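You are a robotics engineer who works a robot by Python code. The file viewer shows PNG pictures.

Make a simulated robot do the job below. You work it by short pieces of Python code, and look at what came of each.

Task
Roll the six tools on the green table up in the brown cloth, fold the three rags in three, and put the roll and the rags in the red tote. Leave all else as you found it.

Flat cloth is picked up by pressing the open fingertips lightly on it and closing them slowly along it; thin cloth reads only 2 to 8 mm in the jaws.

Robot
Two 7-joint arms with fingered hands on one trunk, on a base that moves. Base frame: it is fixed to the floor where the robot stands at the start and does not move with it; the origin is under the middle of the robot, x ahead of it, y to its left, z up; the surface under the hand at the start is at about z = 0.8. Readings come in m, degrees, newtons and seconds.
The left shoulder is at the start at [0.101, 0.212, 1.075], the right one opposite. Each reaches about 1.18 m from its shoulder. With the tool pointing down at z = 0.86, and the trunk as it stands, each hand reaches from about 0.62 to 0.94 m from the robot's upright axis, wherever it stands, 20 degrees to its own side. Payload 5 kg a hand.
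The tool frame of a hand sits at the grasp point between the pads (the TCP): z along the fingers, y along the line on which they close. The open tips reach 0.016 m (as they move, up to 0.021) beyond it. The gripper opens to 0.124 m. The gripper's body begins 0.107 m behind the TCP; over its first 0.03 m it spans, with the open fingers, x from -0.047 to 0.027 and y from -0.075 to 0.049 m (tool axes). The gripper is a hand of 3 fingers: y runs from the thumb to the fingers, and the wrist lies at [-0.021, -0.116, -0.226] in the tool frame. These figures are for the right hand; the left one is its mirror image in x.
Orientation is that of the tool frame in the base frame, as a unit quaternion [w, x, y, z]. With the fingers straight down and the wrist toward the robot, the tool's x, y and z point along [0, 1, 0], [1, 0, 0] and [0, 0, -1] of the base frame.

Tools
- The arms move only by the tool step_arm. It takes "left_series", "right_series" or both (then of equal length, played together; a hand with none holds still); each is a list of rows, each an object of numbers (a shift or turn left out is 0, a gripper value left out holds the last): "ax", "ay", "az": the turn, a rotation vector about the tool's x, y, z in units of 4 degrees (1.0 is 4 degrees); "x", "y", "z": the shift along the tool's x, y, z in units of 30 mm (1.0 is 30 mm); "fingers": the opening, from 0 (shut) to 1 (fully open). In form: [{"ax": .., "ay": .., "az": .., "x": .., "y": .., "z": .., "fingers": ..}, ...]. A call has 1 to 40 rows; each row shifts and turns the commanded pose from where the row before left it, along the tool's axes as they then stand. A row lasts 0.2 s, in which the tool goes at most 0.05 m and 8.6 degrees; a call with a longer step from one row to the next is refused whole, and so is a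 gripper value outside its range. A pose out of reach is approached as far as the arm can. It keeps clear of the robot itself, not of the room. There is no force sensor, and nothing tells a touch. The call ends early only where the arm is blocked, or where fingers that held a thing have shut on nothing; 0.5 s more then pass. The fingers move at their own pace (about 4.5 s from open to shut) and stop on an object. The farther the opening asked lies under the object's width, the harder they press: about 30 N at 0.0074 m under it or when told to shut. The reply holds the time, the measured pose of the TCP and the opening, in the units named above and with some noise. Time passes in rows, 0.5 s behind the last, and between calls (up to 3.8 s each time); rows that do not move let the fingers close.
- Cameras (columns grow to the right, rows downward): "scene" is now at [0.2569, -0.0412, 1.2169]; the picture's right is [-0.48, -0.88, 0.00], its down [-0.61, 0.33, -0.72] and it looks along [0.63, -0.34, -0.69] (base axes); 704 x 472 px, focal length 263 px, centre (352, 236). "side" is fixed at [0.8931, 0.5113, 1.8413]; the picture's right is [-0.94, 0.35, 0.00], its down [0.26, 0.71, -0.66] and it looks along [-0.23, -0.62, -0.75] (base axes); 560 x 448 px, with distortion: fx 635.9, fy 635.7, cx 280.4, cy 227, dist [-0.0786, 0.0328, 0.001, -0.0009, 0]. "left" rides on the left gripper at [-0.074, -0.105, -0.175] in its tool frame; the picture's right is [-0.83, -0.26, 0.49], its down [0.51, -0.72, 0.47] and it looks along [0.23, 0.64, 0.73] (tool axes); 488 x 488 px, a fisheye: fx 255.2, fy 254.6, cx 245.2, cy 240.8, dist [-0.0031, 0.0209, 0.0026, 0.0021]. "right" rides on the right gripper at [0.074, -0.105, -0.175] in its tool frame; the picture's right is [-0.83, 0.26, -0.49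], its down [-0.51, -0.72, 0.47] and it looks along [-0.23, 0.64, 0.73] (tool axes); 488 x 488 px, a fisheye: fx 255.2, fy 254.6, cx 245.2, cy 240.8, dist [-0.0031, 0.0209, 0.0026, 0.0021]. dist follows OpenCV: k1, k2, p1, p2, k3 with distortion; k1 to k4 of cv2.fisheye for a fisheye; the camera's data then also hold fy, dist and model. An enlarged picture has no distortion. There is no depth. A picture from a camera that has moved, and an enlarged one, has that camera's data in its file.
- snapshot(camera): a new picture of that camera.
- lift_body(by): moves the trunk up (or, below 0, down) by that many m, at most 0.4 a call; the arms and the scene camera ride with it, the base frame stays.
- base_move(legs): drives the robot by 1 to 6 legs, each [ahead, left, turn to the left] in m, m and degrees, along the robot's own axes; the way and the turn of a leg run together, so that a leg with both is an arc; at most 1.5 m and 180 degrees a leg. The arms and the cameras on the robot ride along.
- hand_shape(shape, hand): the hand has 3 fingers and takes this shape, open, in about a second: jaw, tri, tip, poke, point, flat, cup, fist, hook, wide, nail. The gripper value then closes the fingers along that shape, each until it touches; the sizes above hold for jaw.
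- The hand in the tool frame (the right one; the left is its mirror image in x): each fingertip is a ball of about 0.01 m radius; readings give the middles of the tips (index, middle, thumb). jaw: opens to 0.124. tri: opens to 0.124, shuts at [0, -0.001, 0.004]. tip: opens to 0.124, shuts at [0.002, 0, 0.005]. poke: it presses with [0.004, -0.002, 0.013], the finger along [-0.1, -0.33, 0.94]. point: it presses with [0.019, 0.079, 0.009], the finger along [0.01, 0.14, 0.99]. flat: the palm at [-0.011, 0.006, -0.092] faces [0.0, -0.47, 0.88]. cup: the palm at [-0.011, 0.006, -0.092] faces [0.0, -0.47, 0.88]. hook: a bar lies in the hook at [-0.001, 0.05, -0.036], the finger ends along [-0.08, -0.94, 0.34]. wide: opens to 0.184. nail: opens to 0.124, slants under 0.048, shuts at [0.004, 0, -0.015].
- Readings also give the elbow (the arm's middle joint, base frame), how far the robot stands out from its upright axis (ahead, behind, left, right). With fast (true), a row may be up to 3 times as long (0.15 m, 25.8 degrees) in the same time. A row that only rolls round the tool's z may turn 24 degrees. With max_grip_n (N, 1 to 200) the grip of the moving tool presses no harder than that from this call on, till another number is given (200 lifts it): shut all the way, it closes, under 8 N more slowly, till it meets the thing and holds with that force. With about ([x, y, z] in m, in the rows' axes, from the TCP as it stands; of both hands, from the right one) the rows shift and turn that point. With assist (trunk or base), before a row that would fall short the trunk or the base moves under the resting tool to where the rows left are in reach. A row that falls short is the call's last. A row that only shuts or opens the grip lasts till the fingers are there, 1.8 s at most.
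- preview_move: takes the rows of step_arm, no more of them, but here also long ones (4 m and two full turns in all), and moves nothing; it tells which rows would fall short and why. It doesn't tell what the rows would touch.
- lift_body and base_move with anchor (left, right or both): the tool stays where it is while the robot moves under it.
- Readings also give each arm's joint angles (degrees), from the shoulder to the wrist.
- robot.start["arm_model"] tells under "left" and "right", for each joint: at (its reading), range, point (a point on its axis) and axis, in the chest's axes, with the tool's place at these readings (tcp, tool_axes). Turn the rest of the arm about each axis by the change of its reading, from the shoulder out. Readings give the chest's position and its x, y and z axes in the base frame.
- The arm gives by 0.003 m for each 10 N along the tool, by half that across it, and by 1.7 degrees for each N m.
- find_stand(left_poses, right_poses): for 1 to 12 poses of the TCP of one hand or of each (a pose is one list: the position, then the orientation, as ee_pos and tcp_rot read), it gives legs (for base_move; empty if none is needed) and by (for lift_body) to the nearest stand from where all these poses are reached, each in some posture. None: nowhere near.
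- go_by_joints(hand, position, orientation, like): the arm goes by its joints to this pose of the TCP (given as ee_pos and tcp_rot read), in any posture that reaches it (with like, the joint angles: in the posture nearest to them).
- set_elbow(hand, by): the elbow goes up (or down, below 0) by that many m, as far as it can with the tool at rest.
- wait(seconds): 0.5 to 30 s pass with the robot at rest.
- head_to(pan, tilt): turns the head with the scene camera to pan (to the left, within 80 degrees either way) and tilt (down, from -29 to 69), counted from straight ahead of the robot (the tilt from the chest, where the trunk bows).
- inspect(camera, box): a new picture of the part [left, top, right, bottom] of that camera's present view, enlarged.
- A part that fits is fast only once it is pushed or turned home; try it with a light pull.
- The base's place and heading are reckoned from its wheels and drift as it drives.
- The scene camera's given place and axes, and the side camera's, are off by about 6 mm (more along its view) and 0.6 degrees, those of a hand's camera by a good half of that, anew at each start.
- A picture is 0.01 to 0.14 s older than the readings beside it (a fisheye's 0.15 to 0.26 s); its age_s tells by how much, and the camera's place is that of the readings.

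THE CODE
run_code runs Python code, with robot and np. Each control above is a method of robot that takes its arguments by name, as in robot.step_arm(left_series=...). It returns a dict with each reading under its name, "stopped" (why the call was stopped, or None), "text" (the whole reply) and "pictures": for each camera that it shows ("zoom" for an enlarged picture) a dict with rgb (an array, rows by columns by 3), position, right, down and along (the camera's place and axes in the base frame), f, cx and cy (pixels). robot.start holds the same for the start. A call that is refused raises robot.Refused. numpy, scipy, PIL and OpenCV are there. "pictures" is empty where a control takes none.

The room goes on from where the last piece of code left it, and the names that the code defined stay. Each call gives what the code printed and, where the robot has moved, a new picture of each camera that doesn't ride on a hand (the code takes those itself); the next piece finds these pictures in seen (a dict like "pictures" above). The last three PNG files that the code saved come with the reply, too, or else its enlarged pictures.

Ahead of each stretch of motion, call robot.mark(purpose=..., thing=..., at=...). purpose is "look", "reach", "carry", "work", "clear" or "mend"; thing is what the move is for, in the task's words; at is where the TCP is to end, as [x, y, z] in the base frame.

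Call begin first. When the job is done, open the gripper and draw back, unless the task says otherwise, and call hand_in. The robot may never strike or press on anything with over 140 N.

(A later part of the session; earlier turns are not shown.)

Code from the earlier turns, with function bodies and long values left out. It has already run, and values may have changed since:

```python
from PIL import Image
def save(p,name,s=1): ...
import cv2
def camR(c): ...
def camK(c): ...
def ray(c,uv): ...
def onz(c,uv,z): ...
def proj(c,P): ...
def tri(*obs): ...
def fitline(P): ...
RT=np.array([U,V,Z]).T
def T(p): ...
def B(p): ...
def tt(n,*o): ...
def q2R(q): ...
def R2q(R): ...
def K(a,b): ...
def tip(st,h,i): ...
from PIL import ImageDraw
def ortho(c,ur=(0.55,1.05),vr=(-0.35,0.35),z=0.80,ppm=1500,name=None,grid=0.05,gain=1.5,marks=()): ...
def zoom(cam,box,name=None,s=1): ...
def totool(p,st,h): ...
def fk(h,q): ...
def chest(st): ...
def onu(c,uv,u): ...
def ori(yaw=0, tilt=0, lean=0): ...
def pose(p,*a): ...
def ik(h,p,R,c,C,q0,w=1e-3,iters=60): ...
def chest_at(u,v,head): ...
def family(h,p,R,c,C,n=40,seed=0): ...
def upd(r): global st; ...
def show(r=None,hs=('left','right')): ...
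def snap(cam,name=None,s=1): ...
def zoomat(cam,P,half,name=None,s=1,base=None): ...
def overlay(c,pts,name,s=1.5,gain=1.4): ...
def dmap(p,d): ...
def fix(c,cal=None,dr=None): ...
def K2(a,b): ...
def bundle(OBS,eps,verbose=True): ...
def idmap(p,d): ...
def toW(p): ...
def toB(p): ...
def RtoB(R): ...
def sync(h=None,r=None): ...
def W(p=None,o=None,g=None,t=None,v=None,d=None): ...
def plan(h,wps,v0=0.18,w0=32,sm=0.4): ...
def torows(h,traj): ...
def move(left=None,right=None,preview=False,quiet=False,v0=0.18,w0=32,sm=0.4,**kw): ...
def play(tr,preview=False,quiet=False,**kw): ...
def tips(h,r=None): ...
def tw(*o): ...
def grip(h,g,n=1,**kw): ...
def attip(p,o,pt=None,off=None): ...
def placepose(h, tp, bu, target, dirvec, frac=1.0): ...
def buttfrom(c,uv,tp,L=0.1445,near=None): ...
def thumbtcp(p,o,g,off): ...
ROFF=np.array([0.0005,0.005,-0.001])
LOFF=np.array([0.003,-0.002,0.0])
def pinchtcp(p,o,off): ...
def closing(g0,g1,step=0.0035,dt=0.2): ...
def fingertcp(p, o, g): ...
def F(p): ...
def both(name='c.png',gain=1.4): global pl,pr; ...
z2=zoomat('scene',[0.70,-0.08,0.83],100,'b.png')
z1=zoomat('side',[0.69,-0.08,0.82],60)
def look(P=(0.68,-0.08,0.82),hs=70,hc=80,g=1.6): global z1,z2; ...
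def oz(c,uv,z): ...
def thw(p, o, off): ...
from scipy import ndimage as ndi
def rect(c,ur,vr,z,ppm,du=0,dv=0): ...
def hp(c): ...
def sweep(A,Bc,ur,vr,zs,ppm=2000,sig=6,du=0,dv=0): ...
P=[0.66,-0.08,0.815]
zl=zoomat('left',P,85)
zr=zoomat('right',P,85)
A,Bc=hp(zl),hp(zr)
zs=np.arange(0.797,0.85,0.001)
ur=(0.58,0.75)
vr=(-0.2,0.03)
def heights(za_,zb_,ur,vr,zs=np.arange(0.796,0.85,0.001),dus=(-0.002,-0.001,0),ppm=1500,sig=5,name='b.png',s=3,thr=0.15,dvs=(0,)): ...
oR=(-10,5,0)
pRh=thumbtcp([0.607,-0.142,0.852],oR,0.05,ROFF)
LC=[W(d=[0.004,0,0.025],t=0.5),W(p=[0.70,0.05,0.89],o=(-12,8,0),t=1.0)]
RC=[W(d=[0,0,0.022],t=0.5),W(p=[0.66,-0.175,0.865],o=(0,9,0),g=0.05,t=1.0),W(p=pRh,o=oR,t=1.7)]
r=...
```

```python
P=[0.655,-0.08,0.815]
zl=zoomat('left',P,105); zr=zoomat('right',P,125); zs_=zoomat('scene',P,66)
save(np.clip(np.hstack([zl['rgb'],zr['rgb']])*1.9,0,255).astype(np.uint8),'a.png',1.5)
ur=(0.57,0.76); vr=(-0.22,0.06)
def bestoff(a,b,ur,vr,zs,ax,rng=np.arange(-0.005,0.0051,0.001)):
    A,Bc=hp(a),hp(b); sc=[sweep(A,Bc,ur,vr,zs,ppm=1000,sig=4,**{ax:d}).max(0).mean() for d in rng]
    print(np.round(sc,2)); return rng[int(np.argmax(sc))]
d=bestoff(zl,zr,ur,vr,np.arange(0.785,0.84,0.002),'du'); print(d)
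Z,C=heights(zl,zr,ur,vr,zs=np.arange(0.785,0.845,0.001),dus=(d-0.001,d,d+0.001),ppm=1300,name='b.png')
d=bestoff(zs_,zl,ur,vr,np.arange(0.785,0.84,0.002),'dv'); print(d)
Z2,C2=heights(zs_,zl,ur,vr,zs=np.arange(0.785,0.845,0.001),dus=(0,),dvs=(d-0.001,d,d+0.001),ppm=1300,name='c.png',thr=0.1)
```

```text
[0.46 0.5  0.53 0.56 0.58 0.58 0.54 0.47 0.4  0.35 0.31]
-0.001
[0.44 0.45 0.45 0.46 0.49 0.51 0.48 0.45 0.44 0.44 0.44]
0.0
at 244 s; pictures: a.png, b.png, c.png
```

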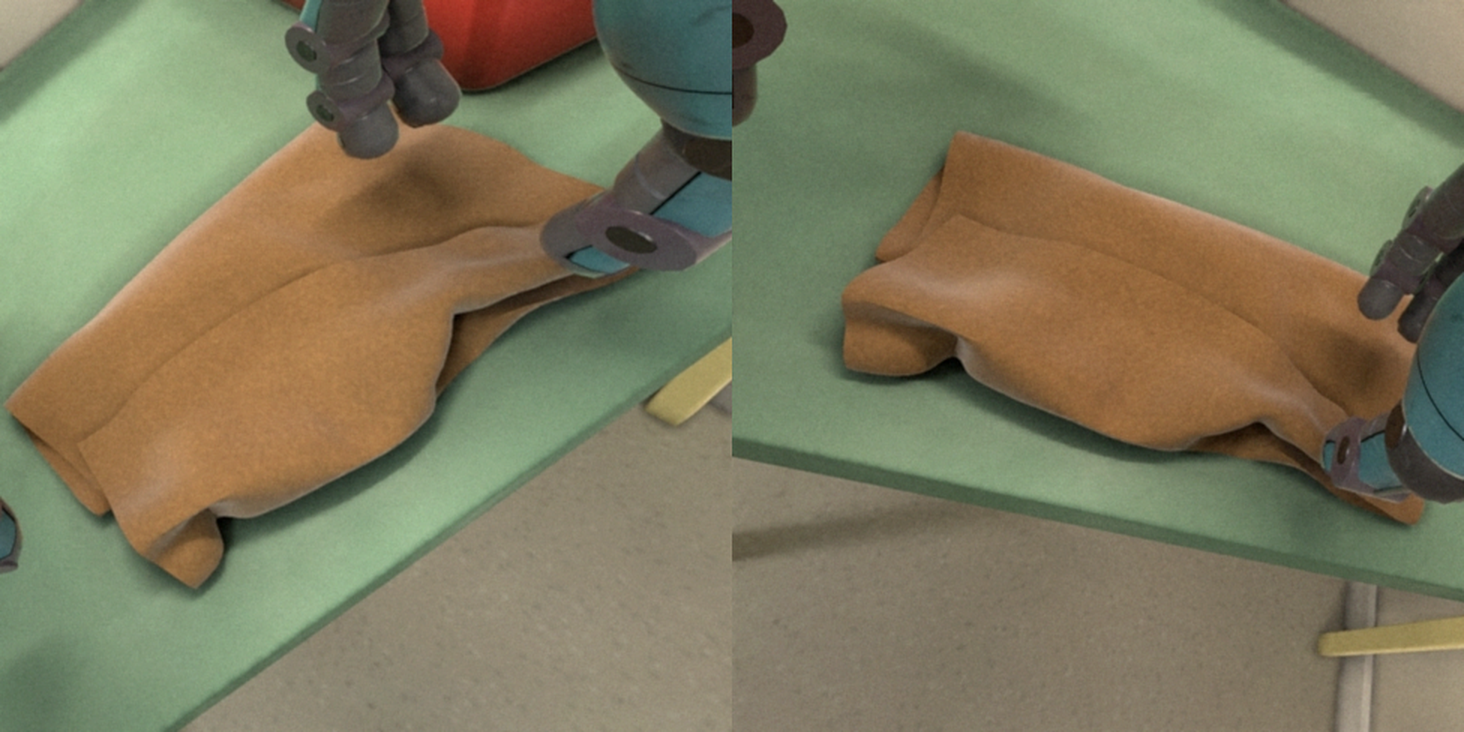

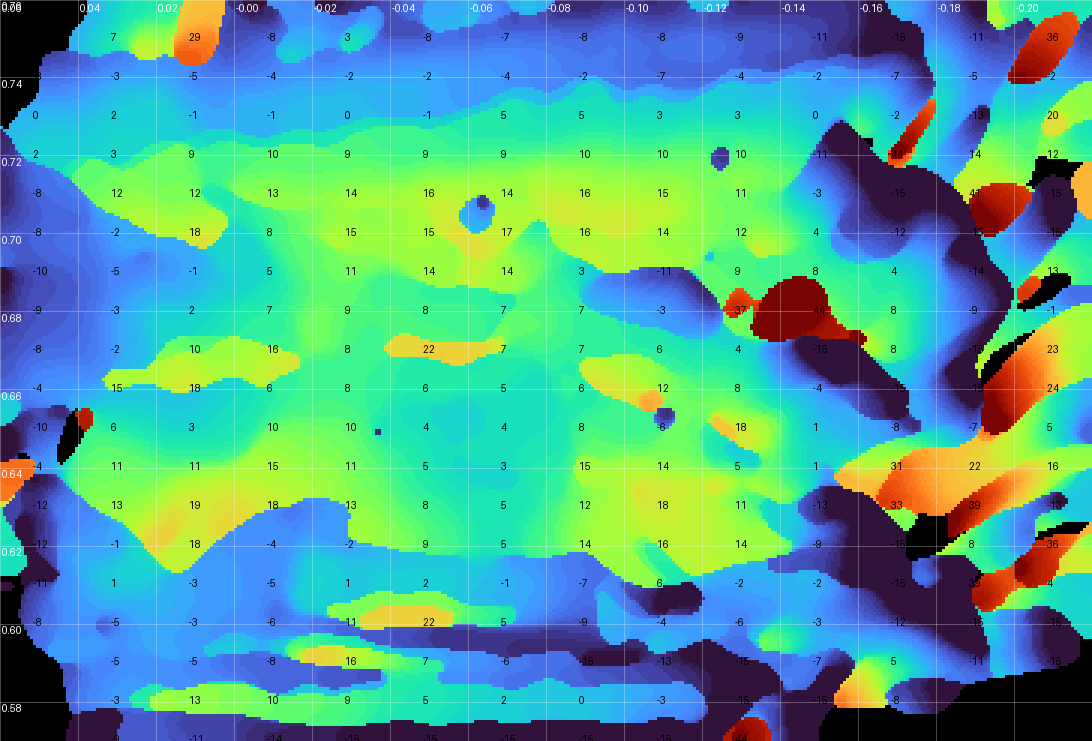

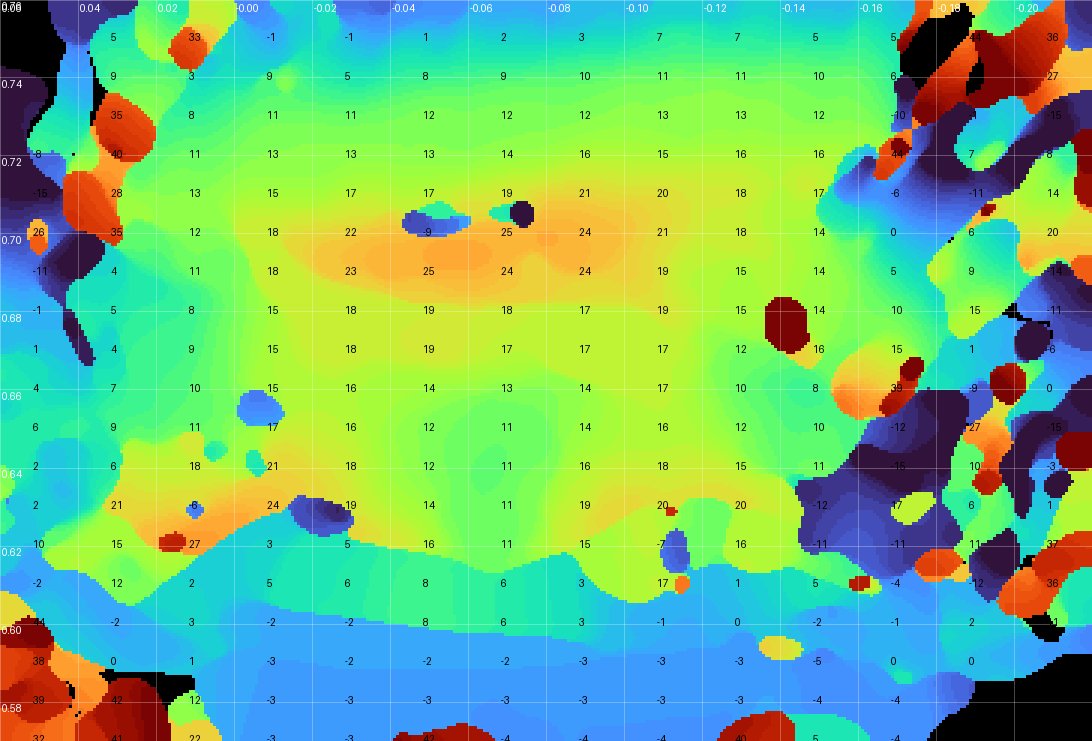

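```python
for nm,uv in dict(eR1=(605,258),eR2=(635,220),eR3=(645,130),lipR=(725,250),eL0=(537,821),eL1=(535,740),eL2=(522,600)).items():
    print(nm,[oz(z1,(uv[0]/2,uv[1]/2),z) for z in (0.81,0.82)])
print('L corner',tw((z1,(537/2,821/2)),(z2,(230/1.5,463/1.5)),(zl,K(78,443))))
print('L lip left',tw((z2,(278/1.5,548/1.5)),(zl,K(140,552))))
print('L lip right',tw((z2,(395/1.5,507/1.5)),(zl,K(212,503))))
print('R lip apex',tw((z2,(675/1.5,408/1.5)),(zl,K(455,316))))
print('R corner',tw((z1,(645/2,128/2)),(z2,(843/1.5,317/1.5))))
print('R ridge2 corner',tw((z1,(735/2,120/2)),(z2,(920/1.5,365/1.5))))
zb=zoomat('scene',[0.63,-0.16,0.81],59); save(np.clip(zb['rgb']*1.9,0,255).astype(np.uint8),'a.png',1.6)
zc=zoomat('left',[0.64,-0.14,0.815],45); zd=zoomat('right',[0.63,-0.13,0.815],55)
save(np.clip(np.hstack([zc['rgb'],zd['rgb']])*2.0,0,255).astype(np.uint8),'b.png',1.5)
ze=zoomat('side',[0.64,-0.15,0.82],46); save(np.clip(ze['rgb']*1.8,0,255).astype(np.uint8),'c.png',2)
```

```text
eR1 [array([ 0.6435, -0.1537,  0.81  ]), array([ 0.6441, -0.1449,  0.82  ])]
eR2 [array([ 0.6344, -0.1669,  0.81  ]), array([ 0.6351, -0.1581,  0.82  ])]
eR3 [array([ 0.6293, -0.2001,  0.81  ]), array([ 0.6301, -0.1909,  0.82  ])]
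lipR [array([ 0.6108, -0.1546,  0.81  ]), array([ 0.6117, -0.1458,  0.82  ])]
eL0 [array([0.6725, 0.0297, 0.81  ]), array([0.6728, 0.0367, 0.82  ])]
eL1 [array([0.6716, 0.0052, 0.81  ]), array([0.6719, 0.0124, 0.82  ])]
eL2 [array([ 0.6724, -0.0389,  0.81  ]), array([ 0.6727, -0.0313,  0.82  ])]
L corner (array([0.6731, 0.0266, 0.8072]), array([0.0012, 0.0005, 0.0008]))
L lip left (array([0.6189, 0.0297, 0.8238]), array([0.0005, 0.0005]))
L lip right (array([ 0.6156, -0.005 ,  0.8277]), array([0.0019, 0.0019]))
R lip apex (array([ 0.6226, -0.1168,  0.8141]), array([0.0023, 0.0023]))
R corner (array([ 0.6299, -0.1909,  0.8189]), array([0.0013, 0.0013]))
R ridge2 corner (array([ 0.604 , -0.2046,  0.8091]), array([0.0011, 0.0011]))
at 244 s; pictures: a.png, b.png, c.png
```

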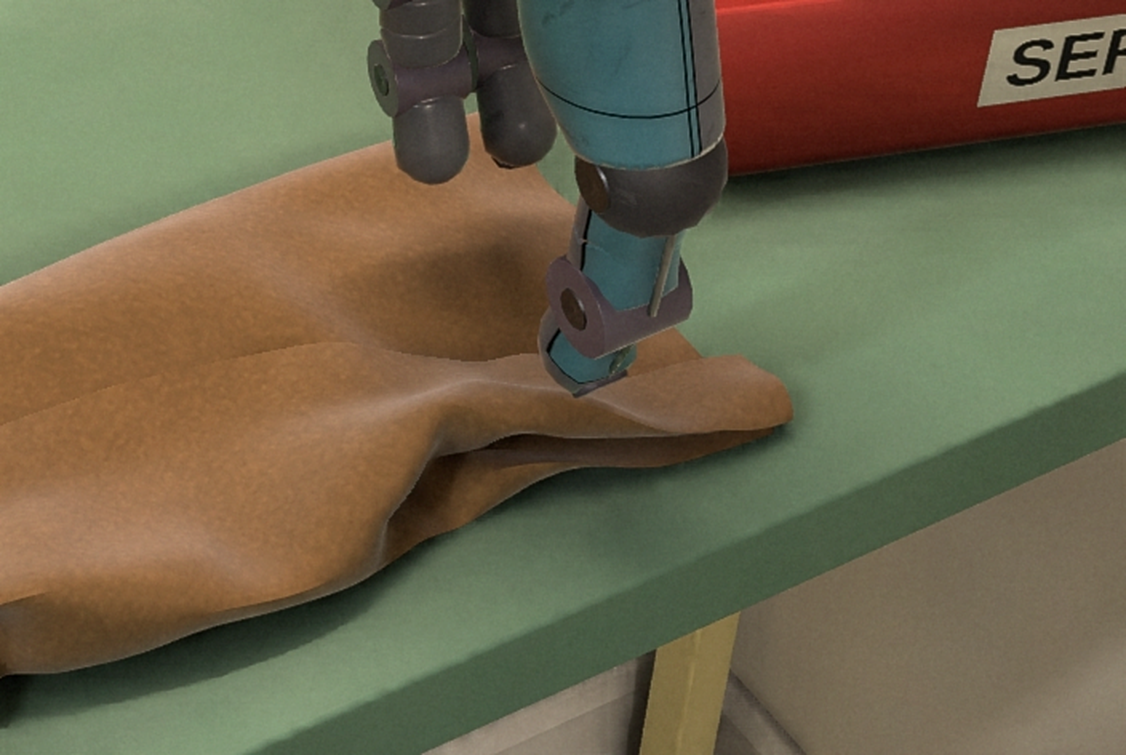

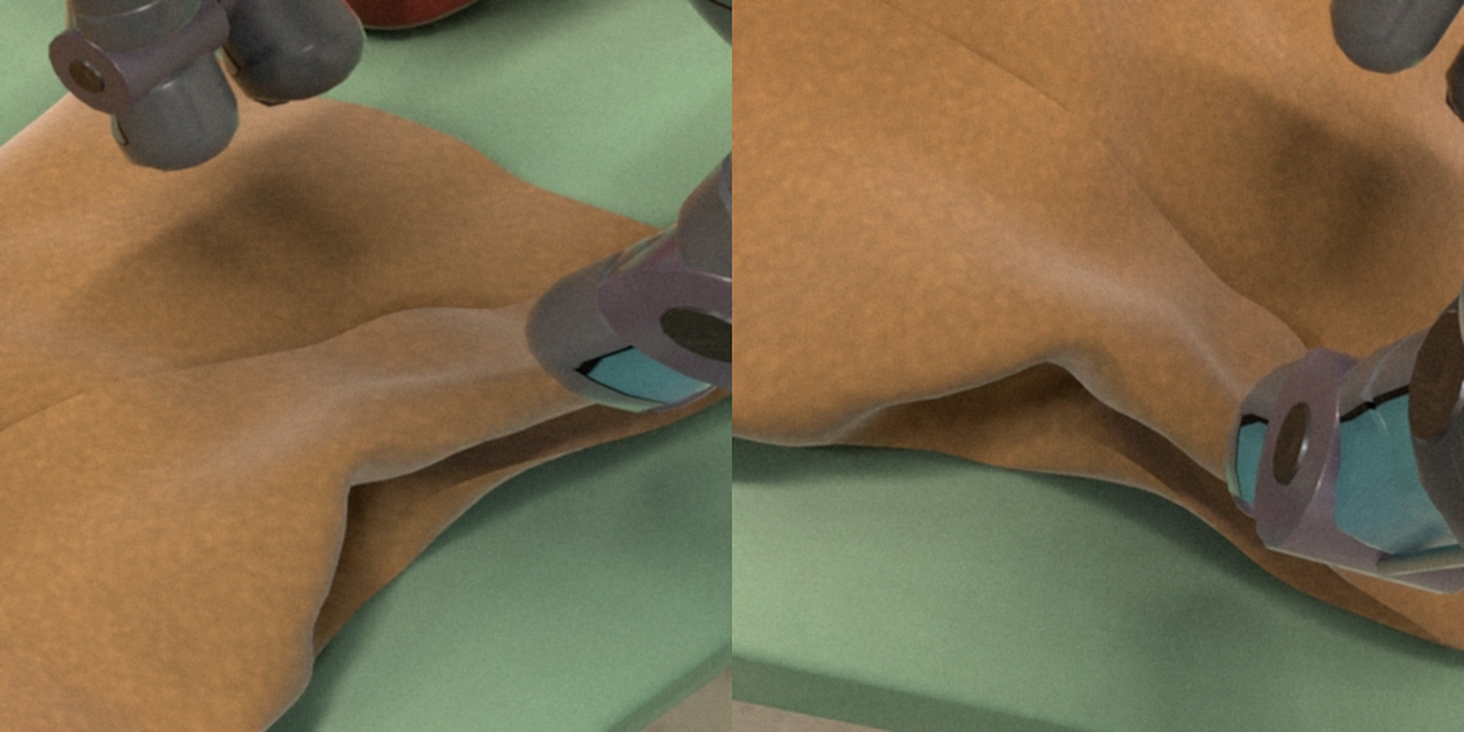

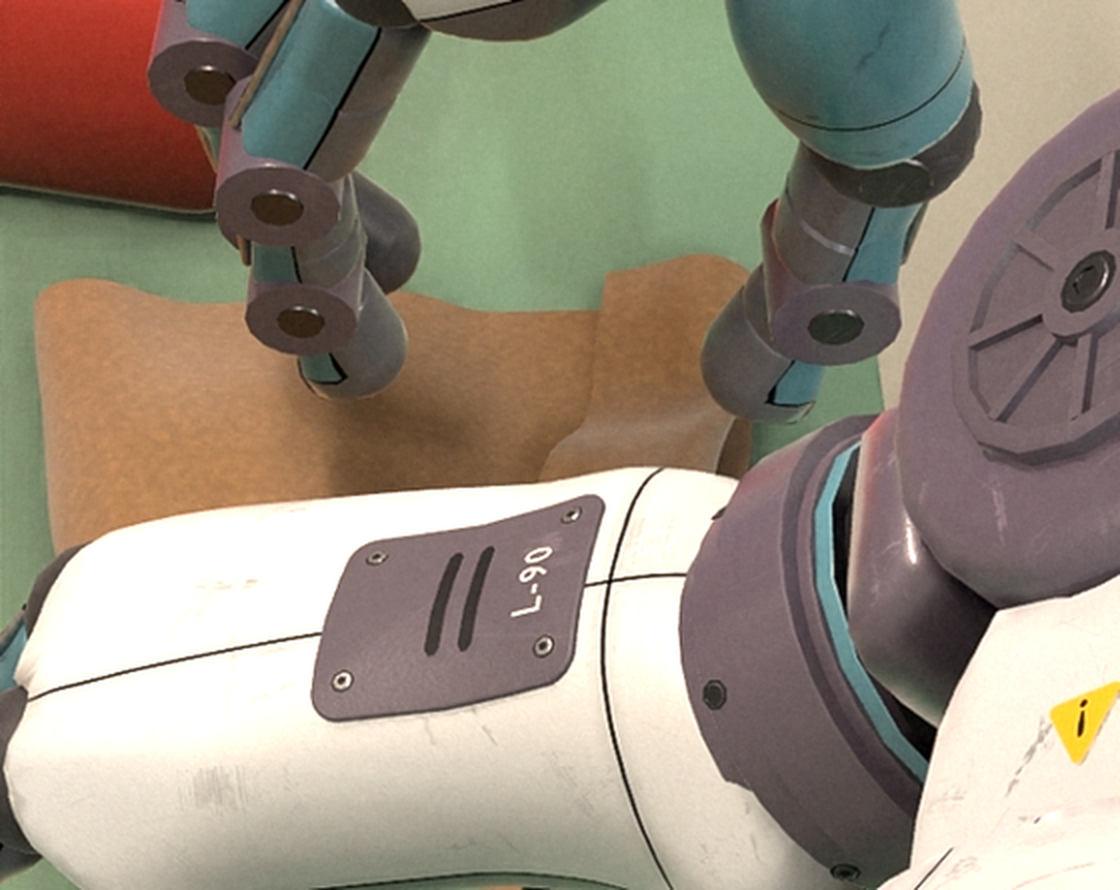

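```python
oR=(-8,5,0); TH=[0.598,-0.149,0.8175]
robot.mark(purpose="reach",thing="hem of the brown cloth",at=F(thumbtcp(TH,oR,0.0,ROFF)))
RC=[W(p=thumbtcp([TH[0],TH[1],0.836],oR,0.036,ROFF),o=oR,g=0.036,t=0.6),W(p=thumbtcp(TH,oR,0.036,ROFF),t=0.7)]
for g in np.arange(0.032,-0.001,-0.004): RC.append(W(p=thumbtcp(TH,oR,max(g,0),ROFF),g=max(g,0),t=0.2))
RC.append(W(t=0.4))
r=move(right=RC,max_grip_n=12)
print(tips('right'))
look(P=(0.64,-0.12,0.82),hs=50,hc=62)
```

```text
right err mm [-1.2  0.4  0.4] deg [0.3 0.3 0. ]
right tcp [ 0.6069 -0.1554  0.8233] y [ 0.99 -0.14  0.08] z [ 0.08 -0.01 -1.  ] open 0.0 q [108.1, 72.1, -75.1, 134.5, 47.2, -71.1, 64.3] elbow [ 0.163 -0.476  1.027]
t 248.6 base [0.0792, 0.2045, -27.8] chest [0.1574, 0.1666, 1.0878] []
[[ 0.614  -0.1479  0.8178]
 [ 0.6066 -0.1718  0.8184]
 [ 0.5963 -0.1534  0.8171]]
at 249 s; pictures: scene, side, a.png, b.png, c.png
```

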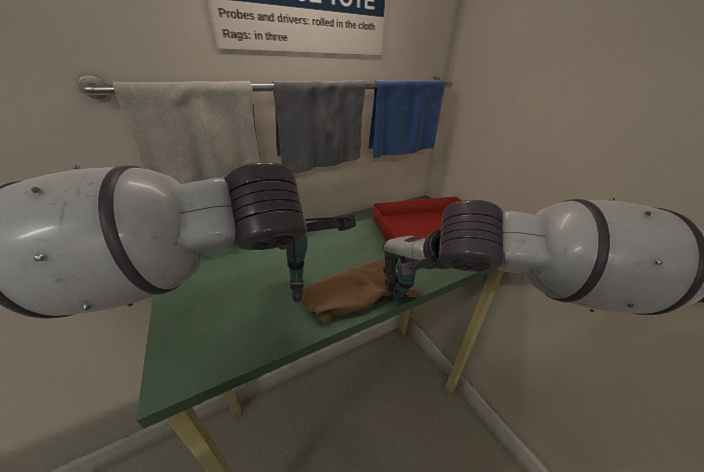

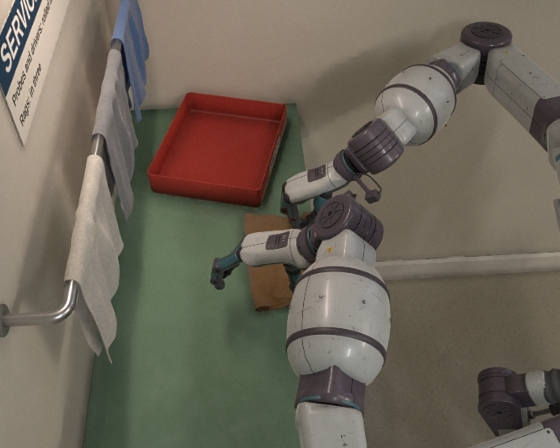

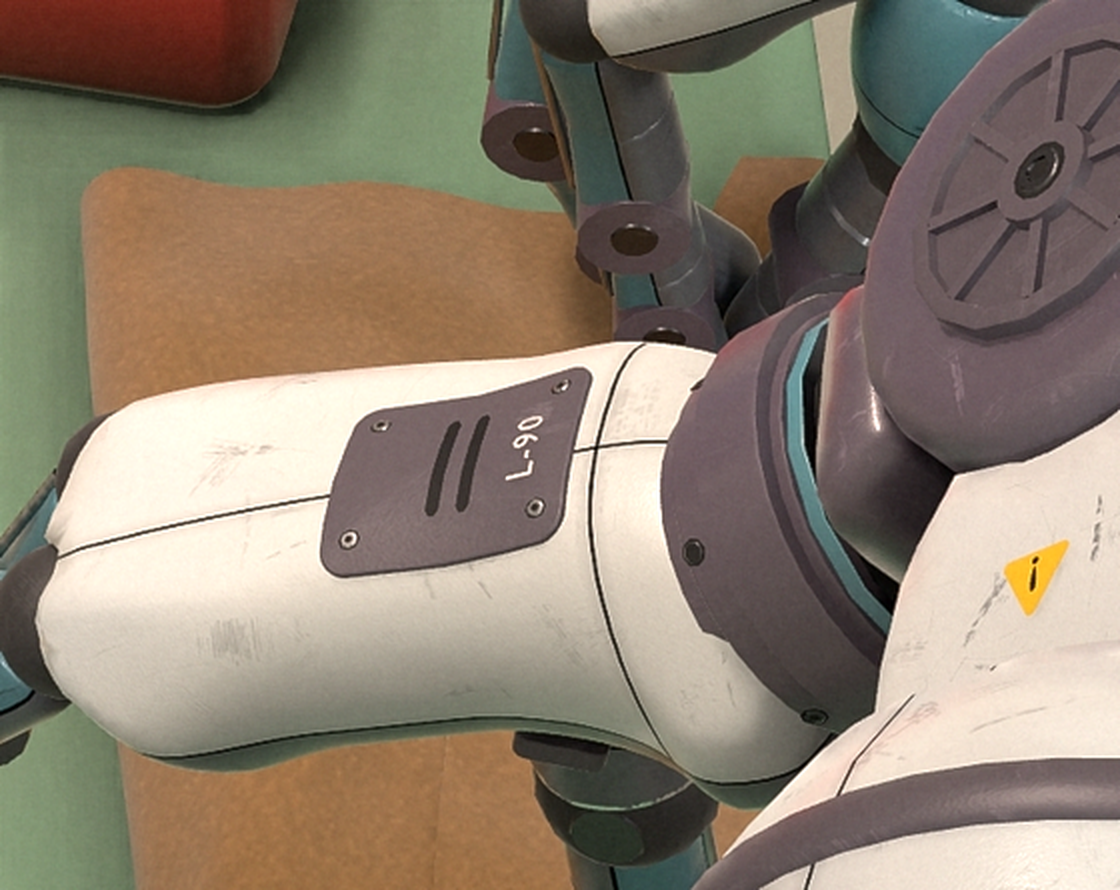

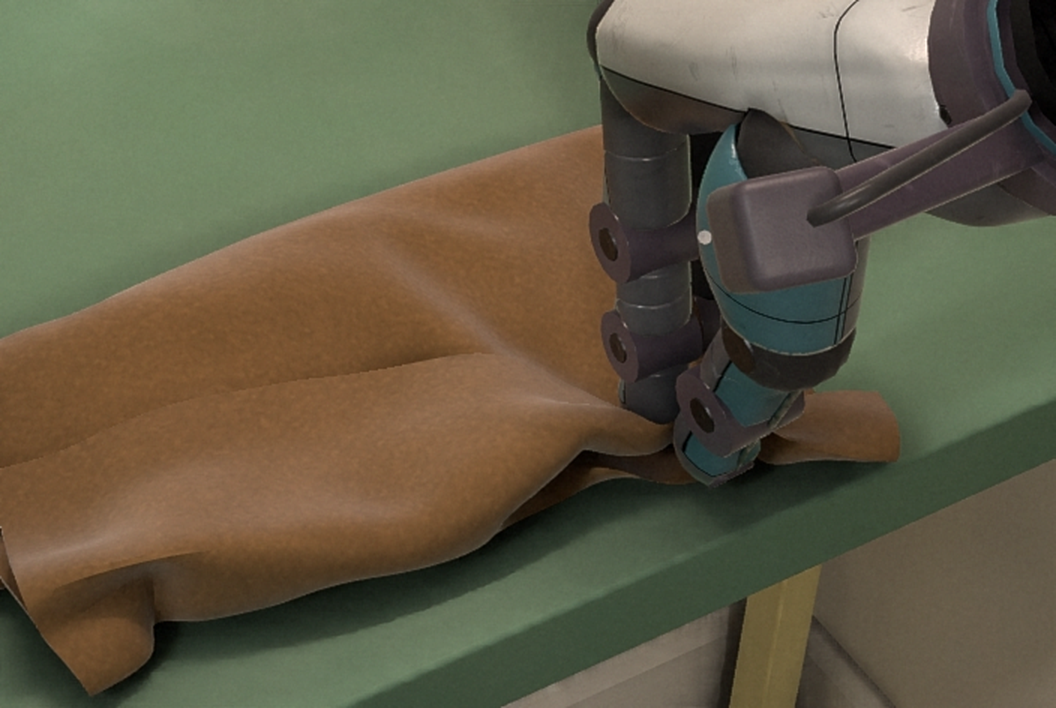

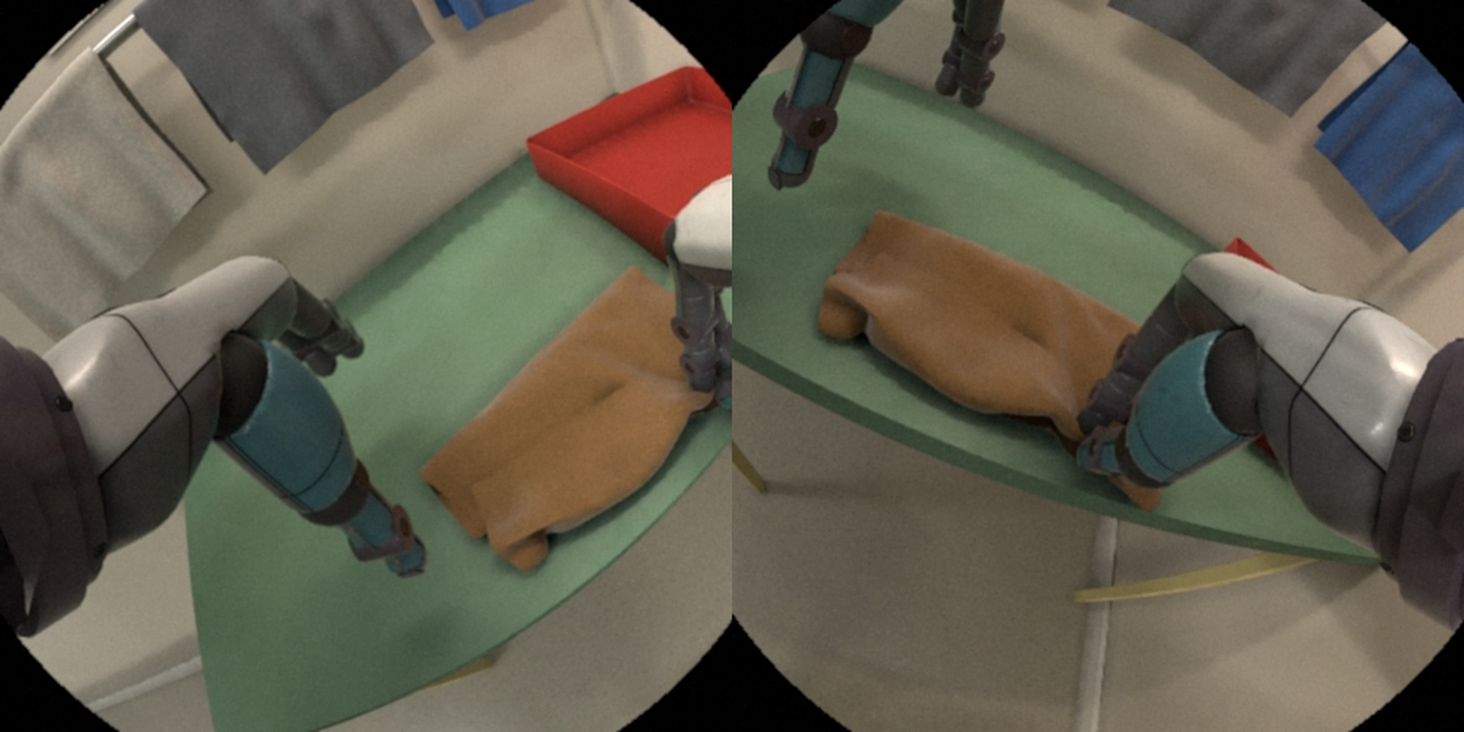

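```python
robot.mark(purpose="work",thing="hem of the brown cloth",at=F([0.595,-0.16,0.868]))
r=move(right=[W(p=[0.604,-0.157,0.845],t=0.6),W(p=[0.595,-0.16,0.868],o=(0,8,0),t=0.6)])
print(tips('right'))
look(P=(0.64,-0.08,0.82),hs=70,hc=75)
```

```text
right err mm [-1.1  0.5  0.4] deg [0.3 0.3 0.2]
right tcp [ 0.594  -0.1598  0.8684] y [ 0.99 -0.01  0.13] z [ 0.13  0.   -0.99] open 0.0 q [109.9, 76.9, -71.7, 136.4, 53.7, -65.0, 54.9] elbow [ 0.125 -0.483  1.046]
t 250.4 base [0.0792, 0.2045, -27.8] chest [0.1573, 0.1666, 1.0878] []
[[ 0.6004 -0.1514  0.8633]
 [ 0.5958 -0.1752  0.8631]
 [ 0.5836 -0.1592  0.8617]]
at 251 s; pictures: scene, side, a.png, b.png, c.png
```

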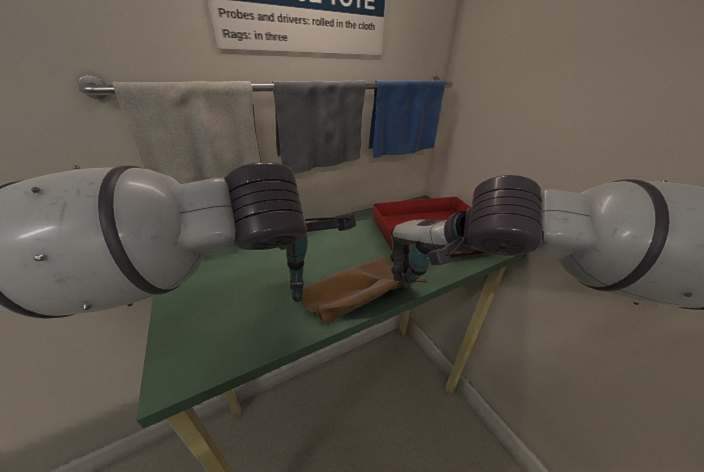

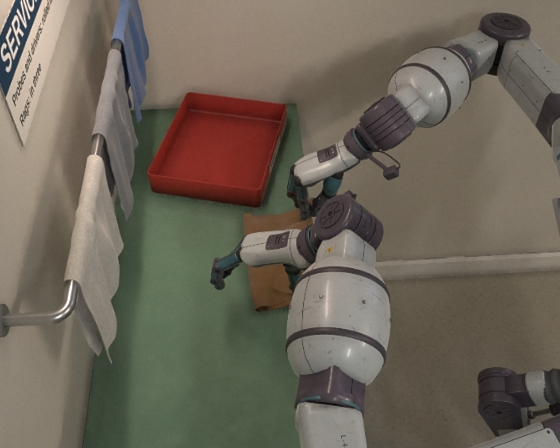

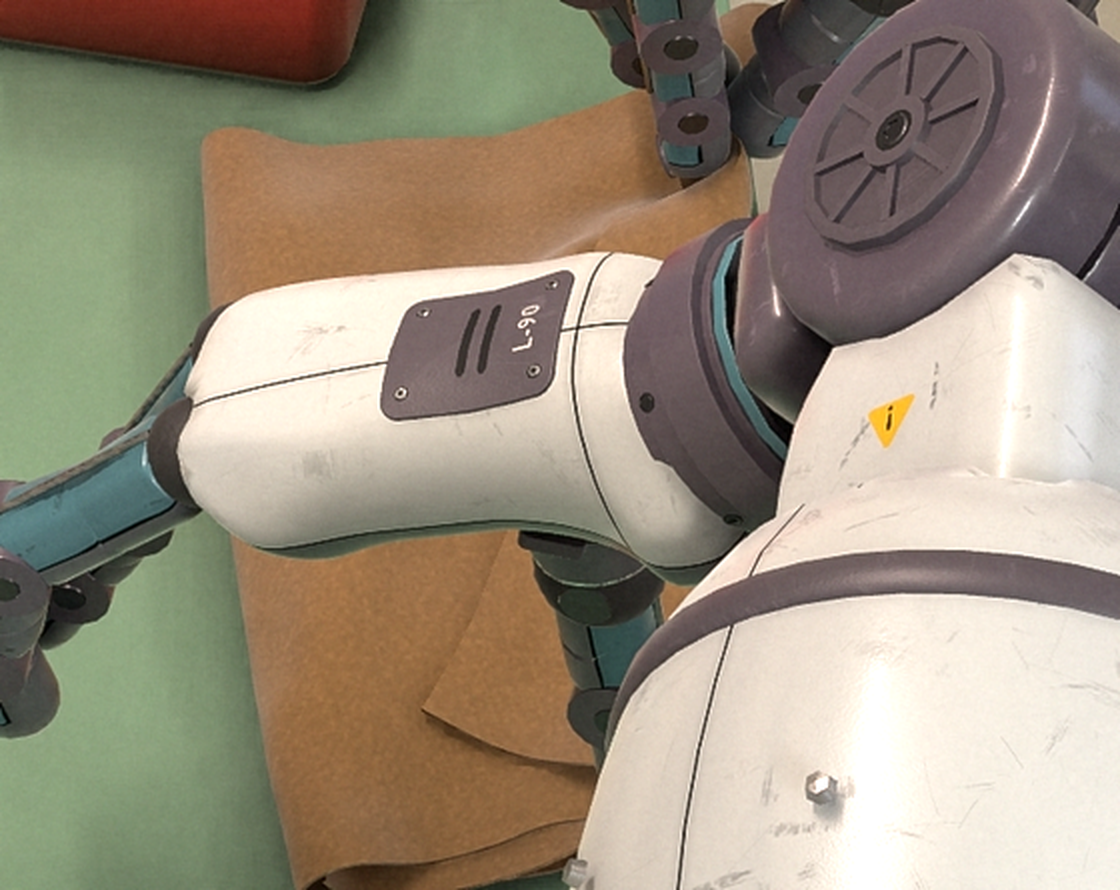

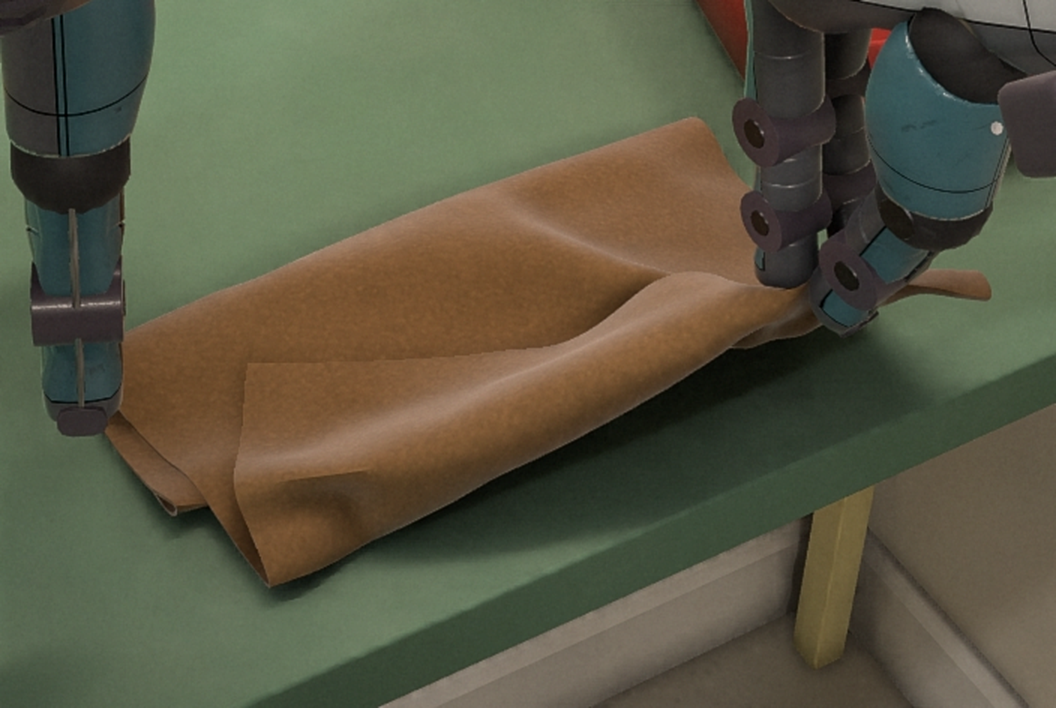

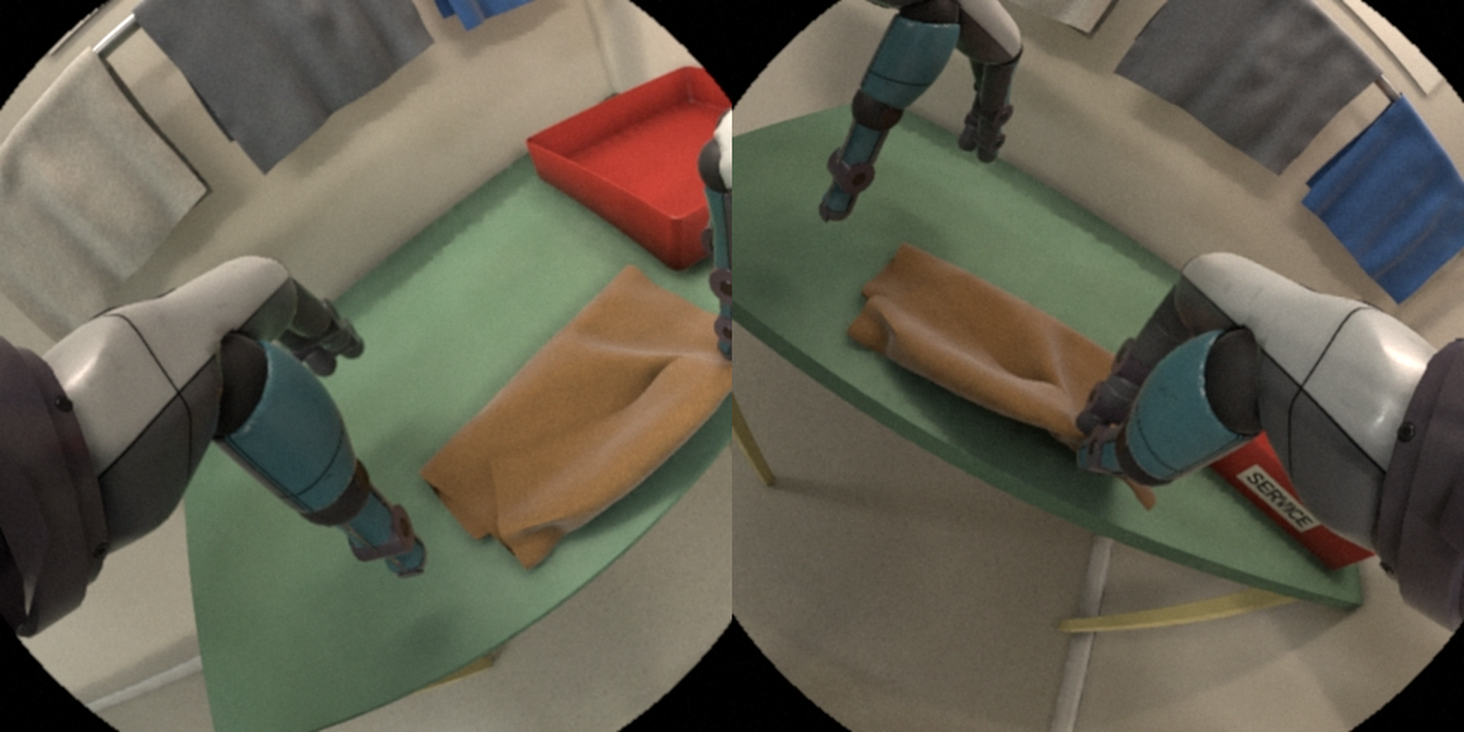

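```python
def curve3d(ca,pts_a,cb,curve_b,zr_=(0.795,0.90)):
    ca,cb=fix(ca),fix(cb); cu=np.array(curve_b,float); t=np.linspace(0,len(cu)-1,400)
    cu=np.c_[np.interp(t,range(len(cu)),cu[:,0]),np.interp(t,range(len(cu)),cu[:,1])]; out=[]
    for uv in pts_a:
        zz=np.linspace(*zr_,300); Ps=np.array([onz(ca,uv,z) for z in zz]); q=proj(cb,Ps)
        d=np.linalg.norm(q[:,None]-cu[None],axis=2).min(1); i=d.argmin(); out.append(np.r_[T(Ps[i]),d[i]])
    return np.array(out)
print('corner',tw((z1,(425/2,711/2)),(z2,(247/1.5,363/1.5))))
ed=np.array([(247,363),(330,361),(400,358),(480,352),(550,343),(600,322),(660,278),(700,272),(760,285)])/1.5
print(curve3d(z1,np.array([(447,670),(470,625),(490,578),(505,535),(600,245),(640,215)])/2,z2,ed))
lb=np.array([(247,363),(243,420),(236,480),(250,530),(270,585)])/1.5
print(curve3d(z1,np.array([(470,735),(520,757),(560,763),(590,765)])/2,z2,lb))
P=[0.655,-0.06,0.82]
zl=zoomat('left',P,95); zr=zoomat('right',P,110); zs_=zoomat('scene',P,62)
save(np.clip(np.hstack([zl['rgb'],zr['rgb']])*1.9,0,255).astype(np.uint8),'a.png',1.5)
ur=(0.57,0.76); vr=(-0.18,0.06)
Z2,C2=heights(zs_,zl,ur,vr,zs=np.arange(0.793,0.865,0.001),dus=(0,),dvs=(-0.001,0,0.001),ppm=1300,name='c.png',thr=0.1)
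```

```text
corner (array([ 0.681 , -0.0005,  0.8161]), array([0.0007, 0.0007]))
[[ 0.6747 -0.0103  0.8185  0.2191]
 [ 0.6681 -0.024   0.8185  0.0826]
 [ 0.6622 -0.0392  0.8178  0.2647]
 [ 0.6574 -0.0536  0.8168  0.1731]
 [ 0.6279 -0.1266  0.8449  0.3135]
 [ 0.6173 -0.1293  0.8529  0.2704]]
[[0.6698 0.005  0.8115 0.1831]
 [0.6577 0.0113 0.8097 0.3157]
 [0.648  0.0157 0.8126 0.1756]
 [0.6408 0.0188 0.8154 0.3098]]
at 251 s; pictures: a.png, c.png
```

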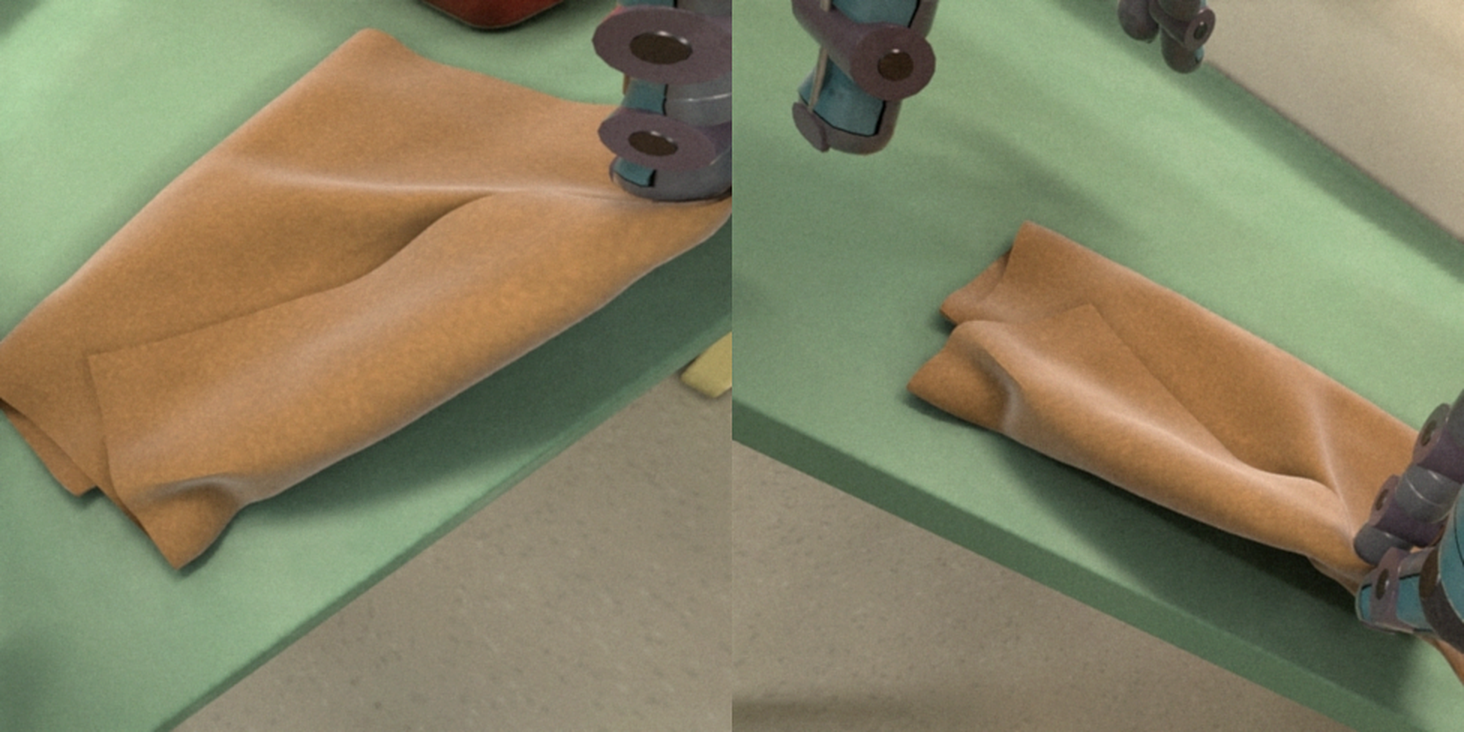

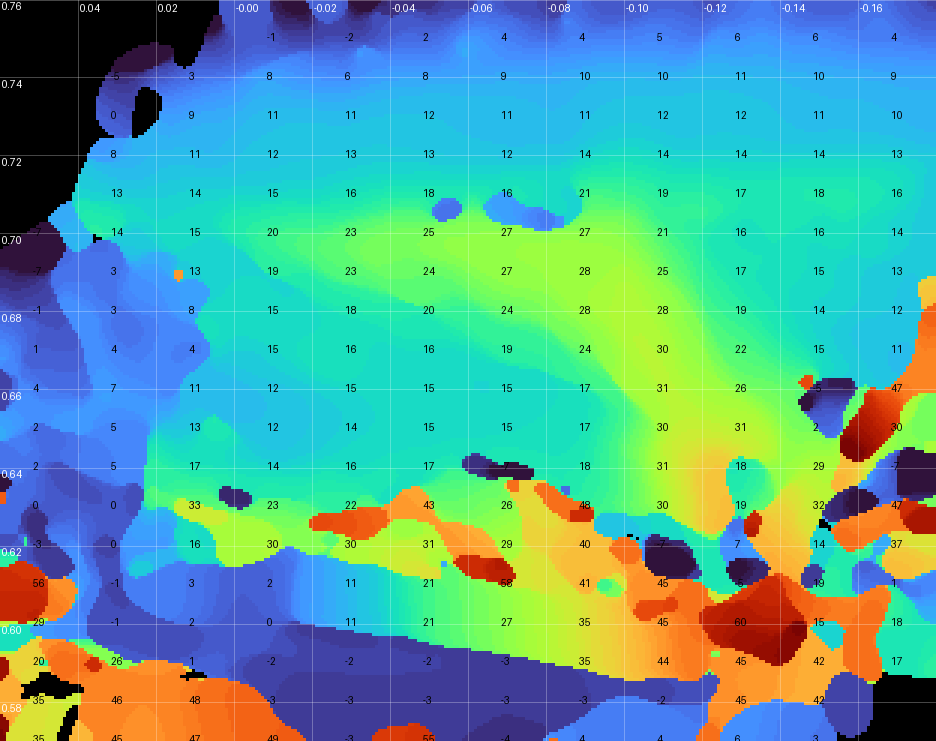

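```python
print('crease corner',tw((zl,K(178,570)),(zr,K(907,388)),(z2,(270/1.5,585/1.5))))
rb=np.array([K(*p) for p in [(907,388),(930,360),(950,335),(965,322),(1000,321),(1030,322),(1060,315),(1092,305)]])
print(curve3d(z2,np.array([(262,560),(252,535),(243,510),(236,480),(239,450),(243,420)])/1.5,zr,rb))
za=zoomat('scene',[0.63,0.02,0.815],59); save(np.clip(za['rgb']*2.0,0,255).astype(np.uint8),'a.png',1.6)
zc=zoomat('left',[0.635,0.015,0.815],45); zd=zoomat('right',[0.635,0.015,0.815],42)
save(np.clip(np.hstack([zc['rgb'],zd['rgb']])*2.0,0,255).astype(np.uint8),'b.png',1.5)
oL=(-8,15,-52)
for p in ([0.622,0.06,0.83],[0.622,0.0,0.818],[0.55,-0.02,0.84]):
    q=thw(p,oL,LOFF); R=RT.T@ori(*oL); print(q,'fingers',q+R@[0.016,0.072,0.005],'wrist',q+R@[0.021,-0.116,-0.226],'cam',q+R@[-0.074,-0.105,-0.175],'thumbbase',q+R@[0.047,-0.075,-0.107])
```

```text
crease corner (array([ 0.5041, -0.0043,  1.0025]), array([0.0625, 0.0947, 0.0832]))
[[  0.6243   0.0186   0.795  464.3952]
 [  0.6343   0.0177   0.795  451.1863]
 [  0.6444   0.0165   0.795  438.2783]
 [  0.6565   0.0139   0.795  422.3871]
 [  0.6675   0.0085   0.795  404.1869]
 [  0.6788   0.0025   0.795  386.3395]]
[0.6878 0.0539 0.8498] fingers [0.7615 0.0495 0.8533] wrist [0.572  0.2631 0.9382] cam [0.5576 0.1655 0.983 ] thumbbase [0.6244 0.1772 0.8583]
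[ 0.6878 -0.0061  0.8378] fingers [ 0.7615 -0.0105  0.8413] wrist [0.572  0.2031 0.9262] cam [0.5576 0.1055 0.971 ] thumbbase [0.6244 0.1172 0.8463]
[ 0.6158 -0.0261  0.8598] fingers [ 0.6895 -0.0305  0.8633] wrist [0.5    0.1831 0.9482] cam [0.4856 0.0855 0.993 ] thumbbase [0.5524 0.0972 0.8683]
at 251 s; pictures: a.png, b.png
```

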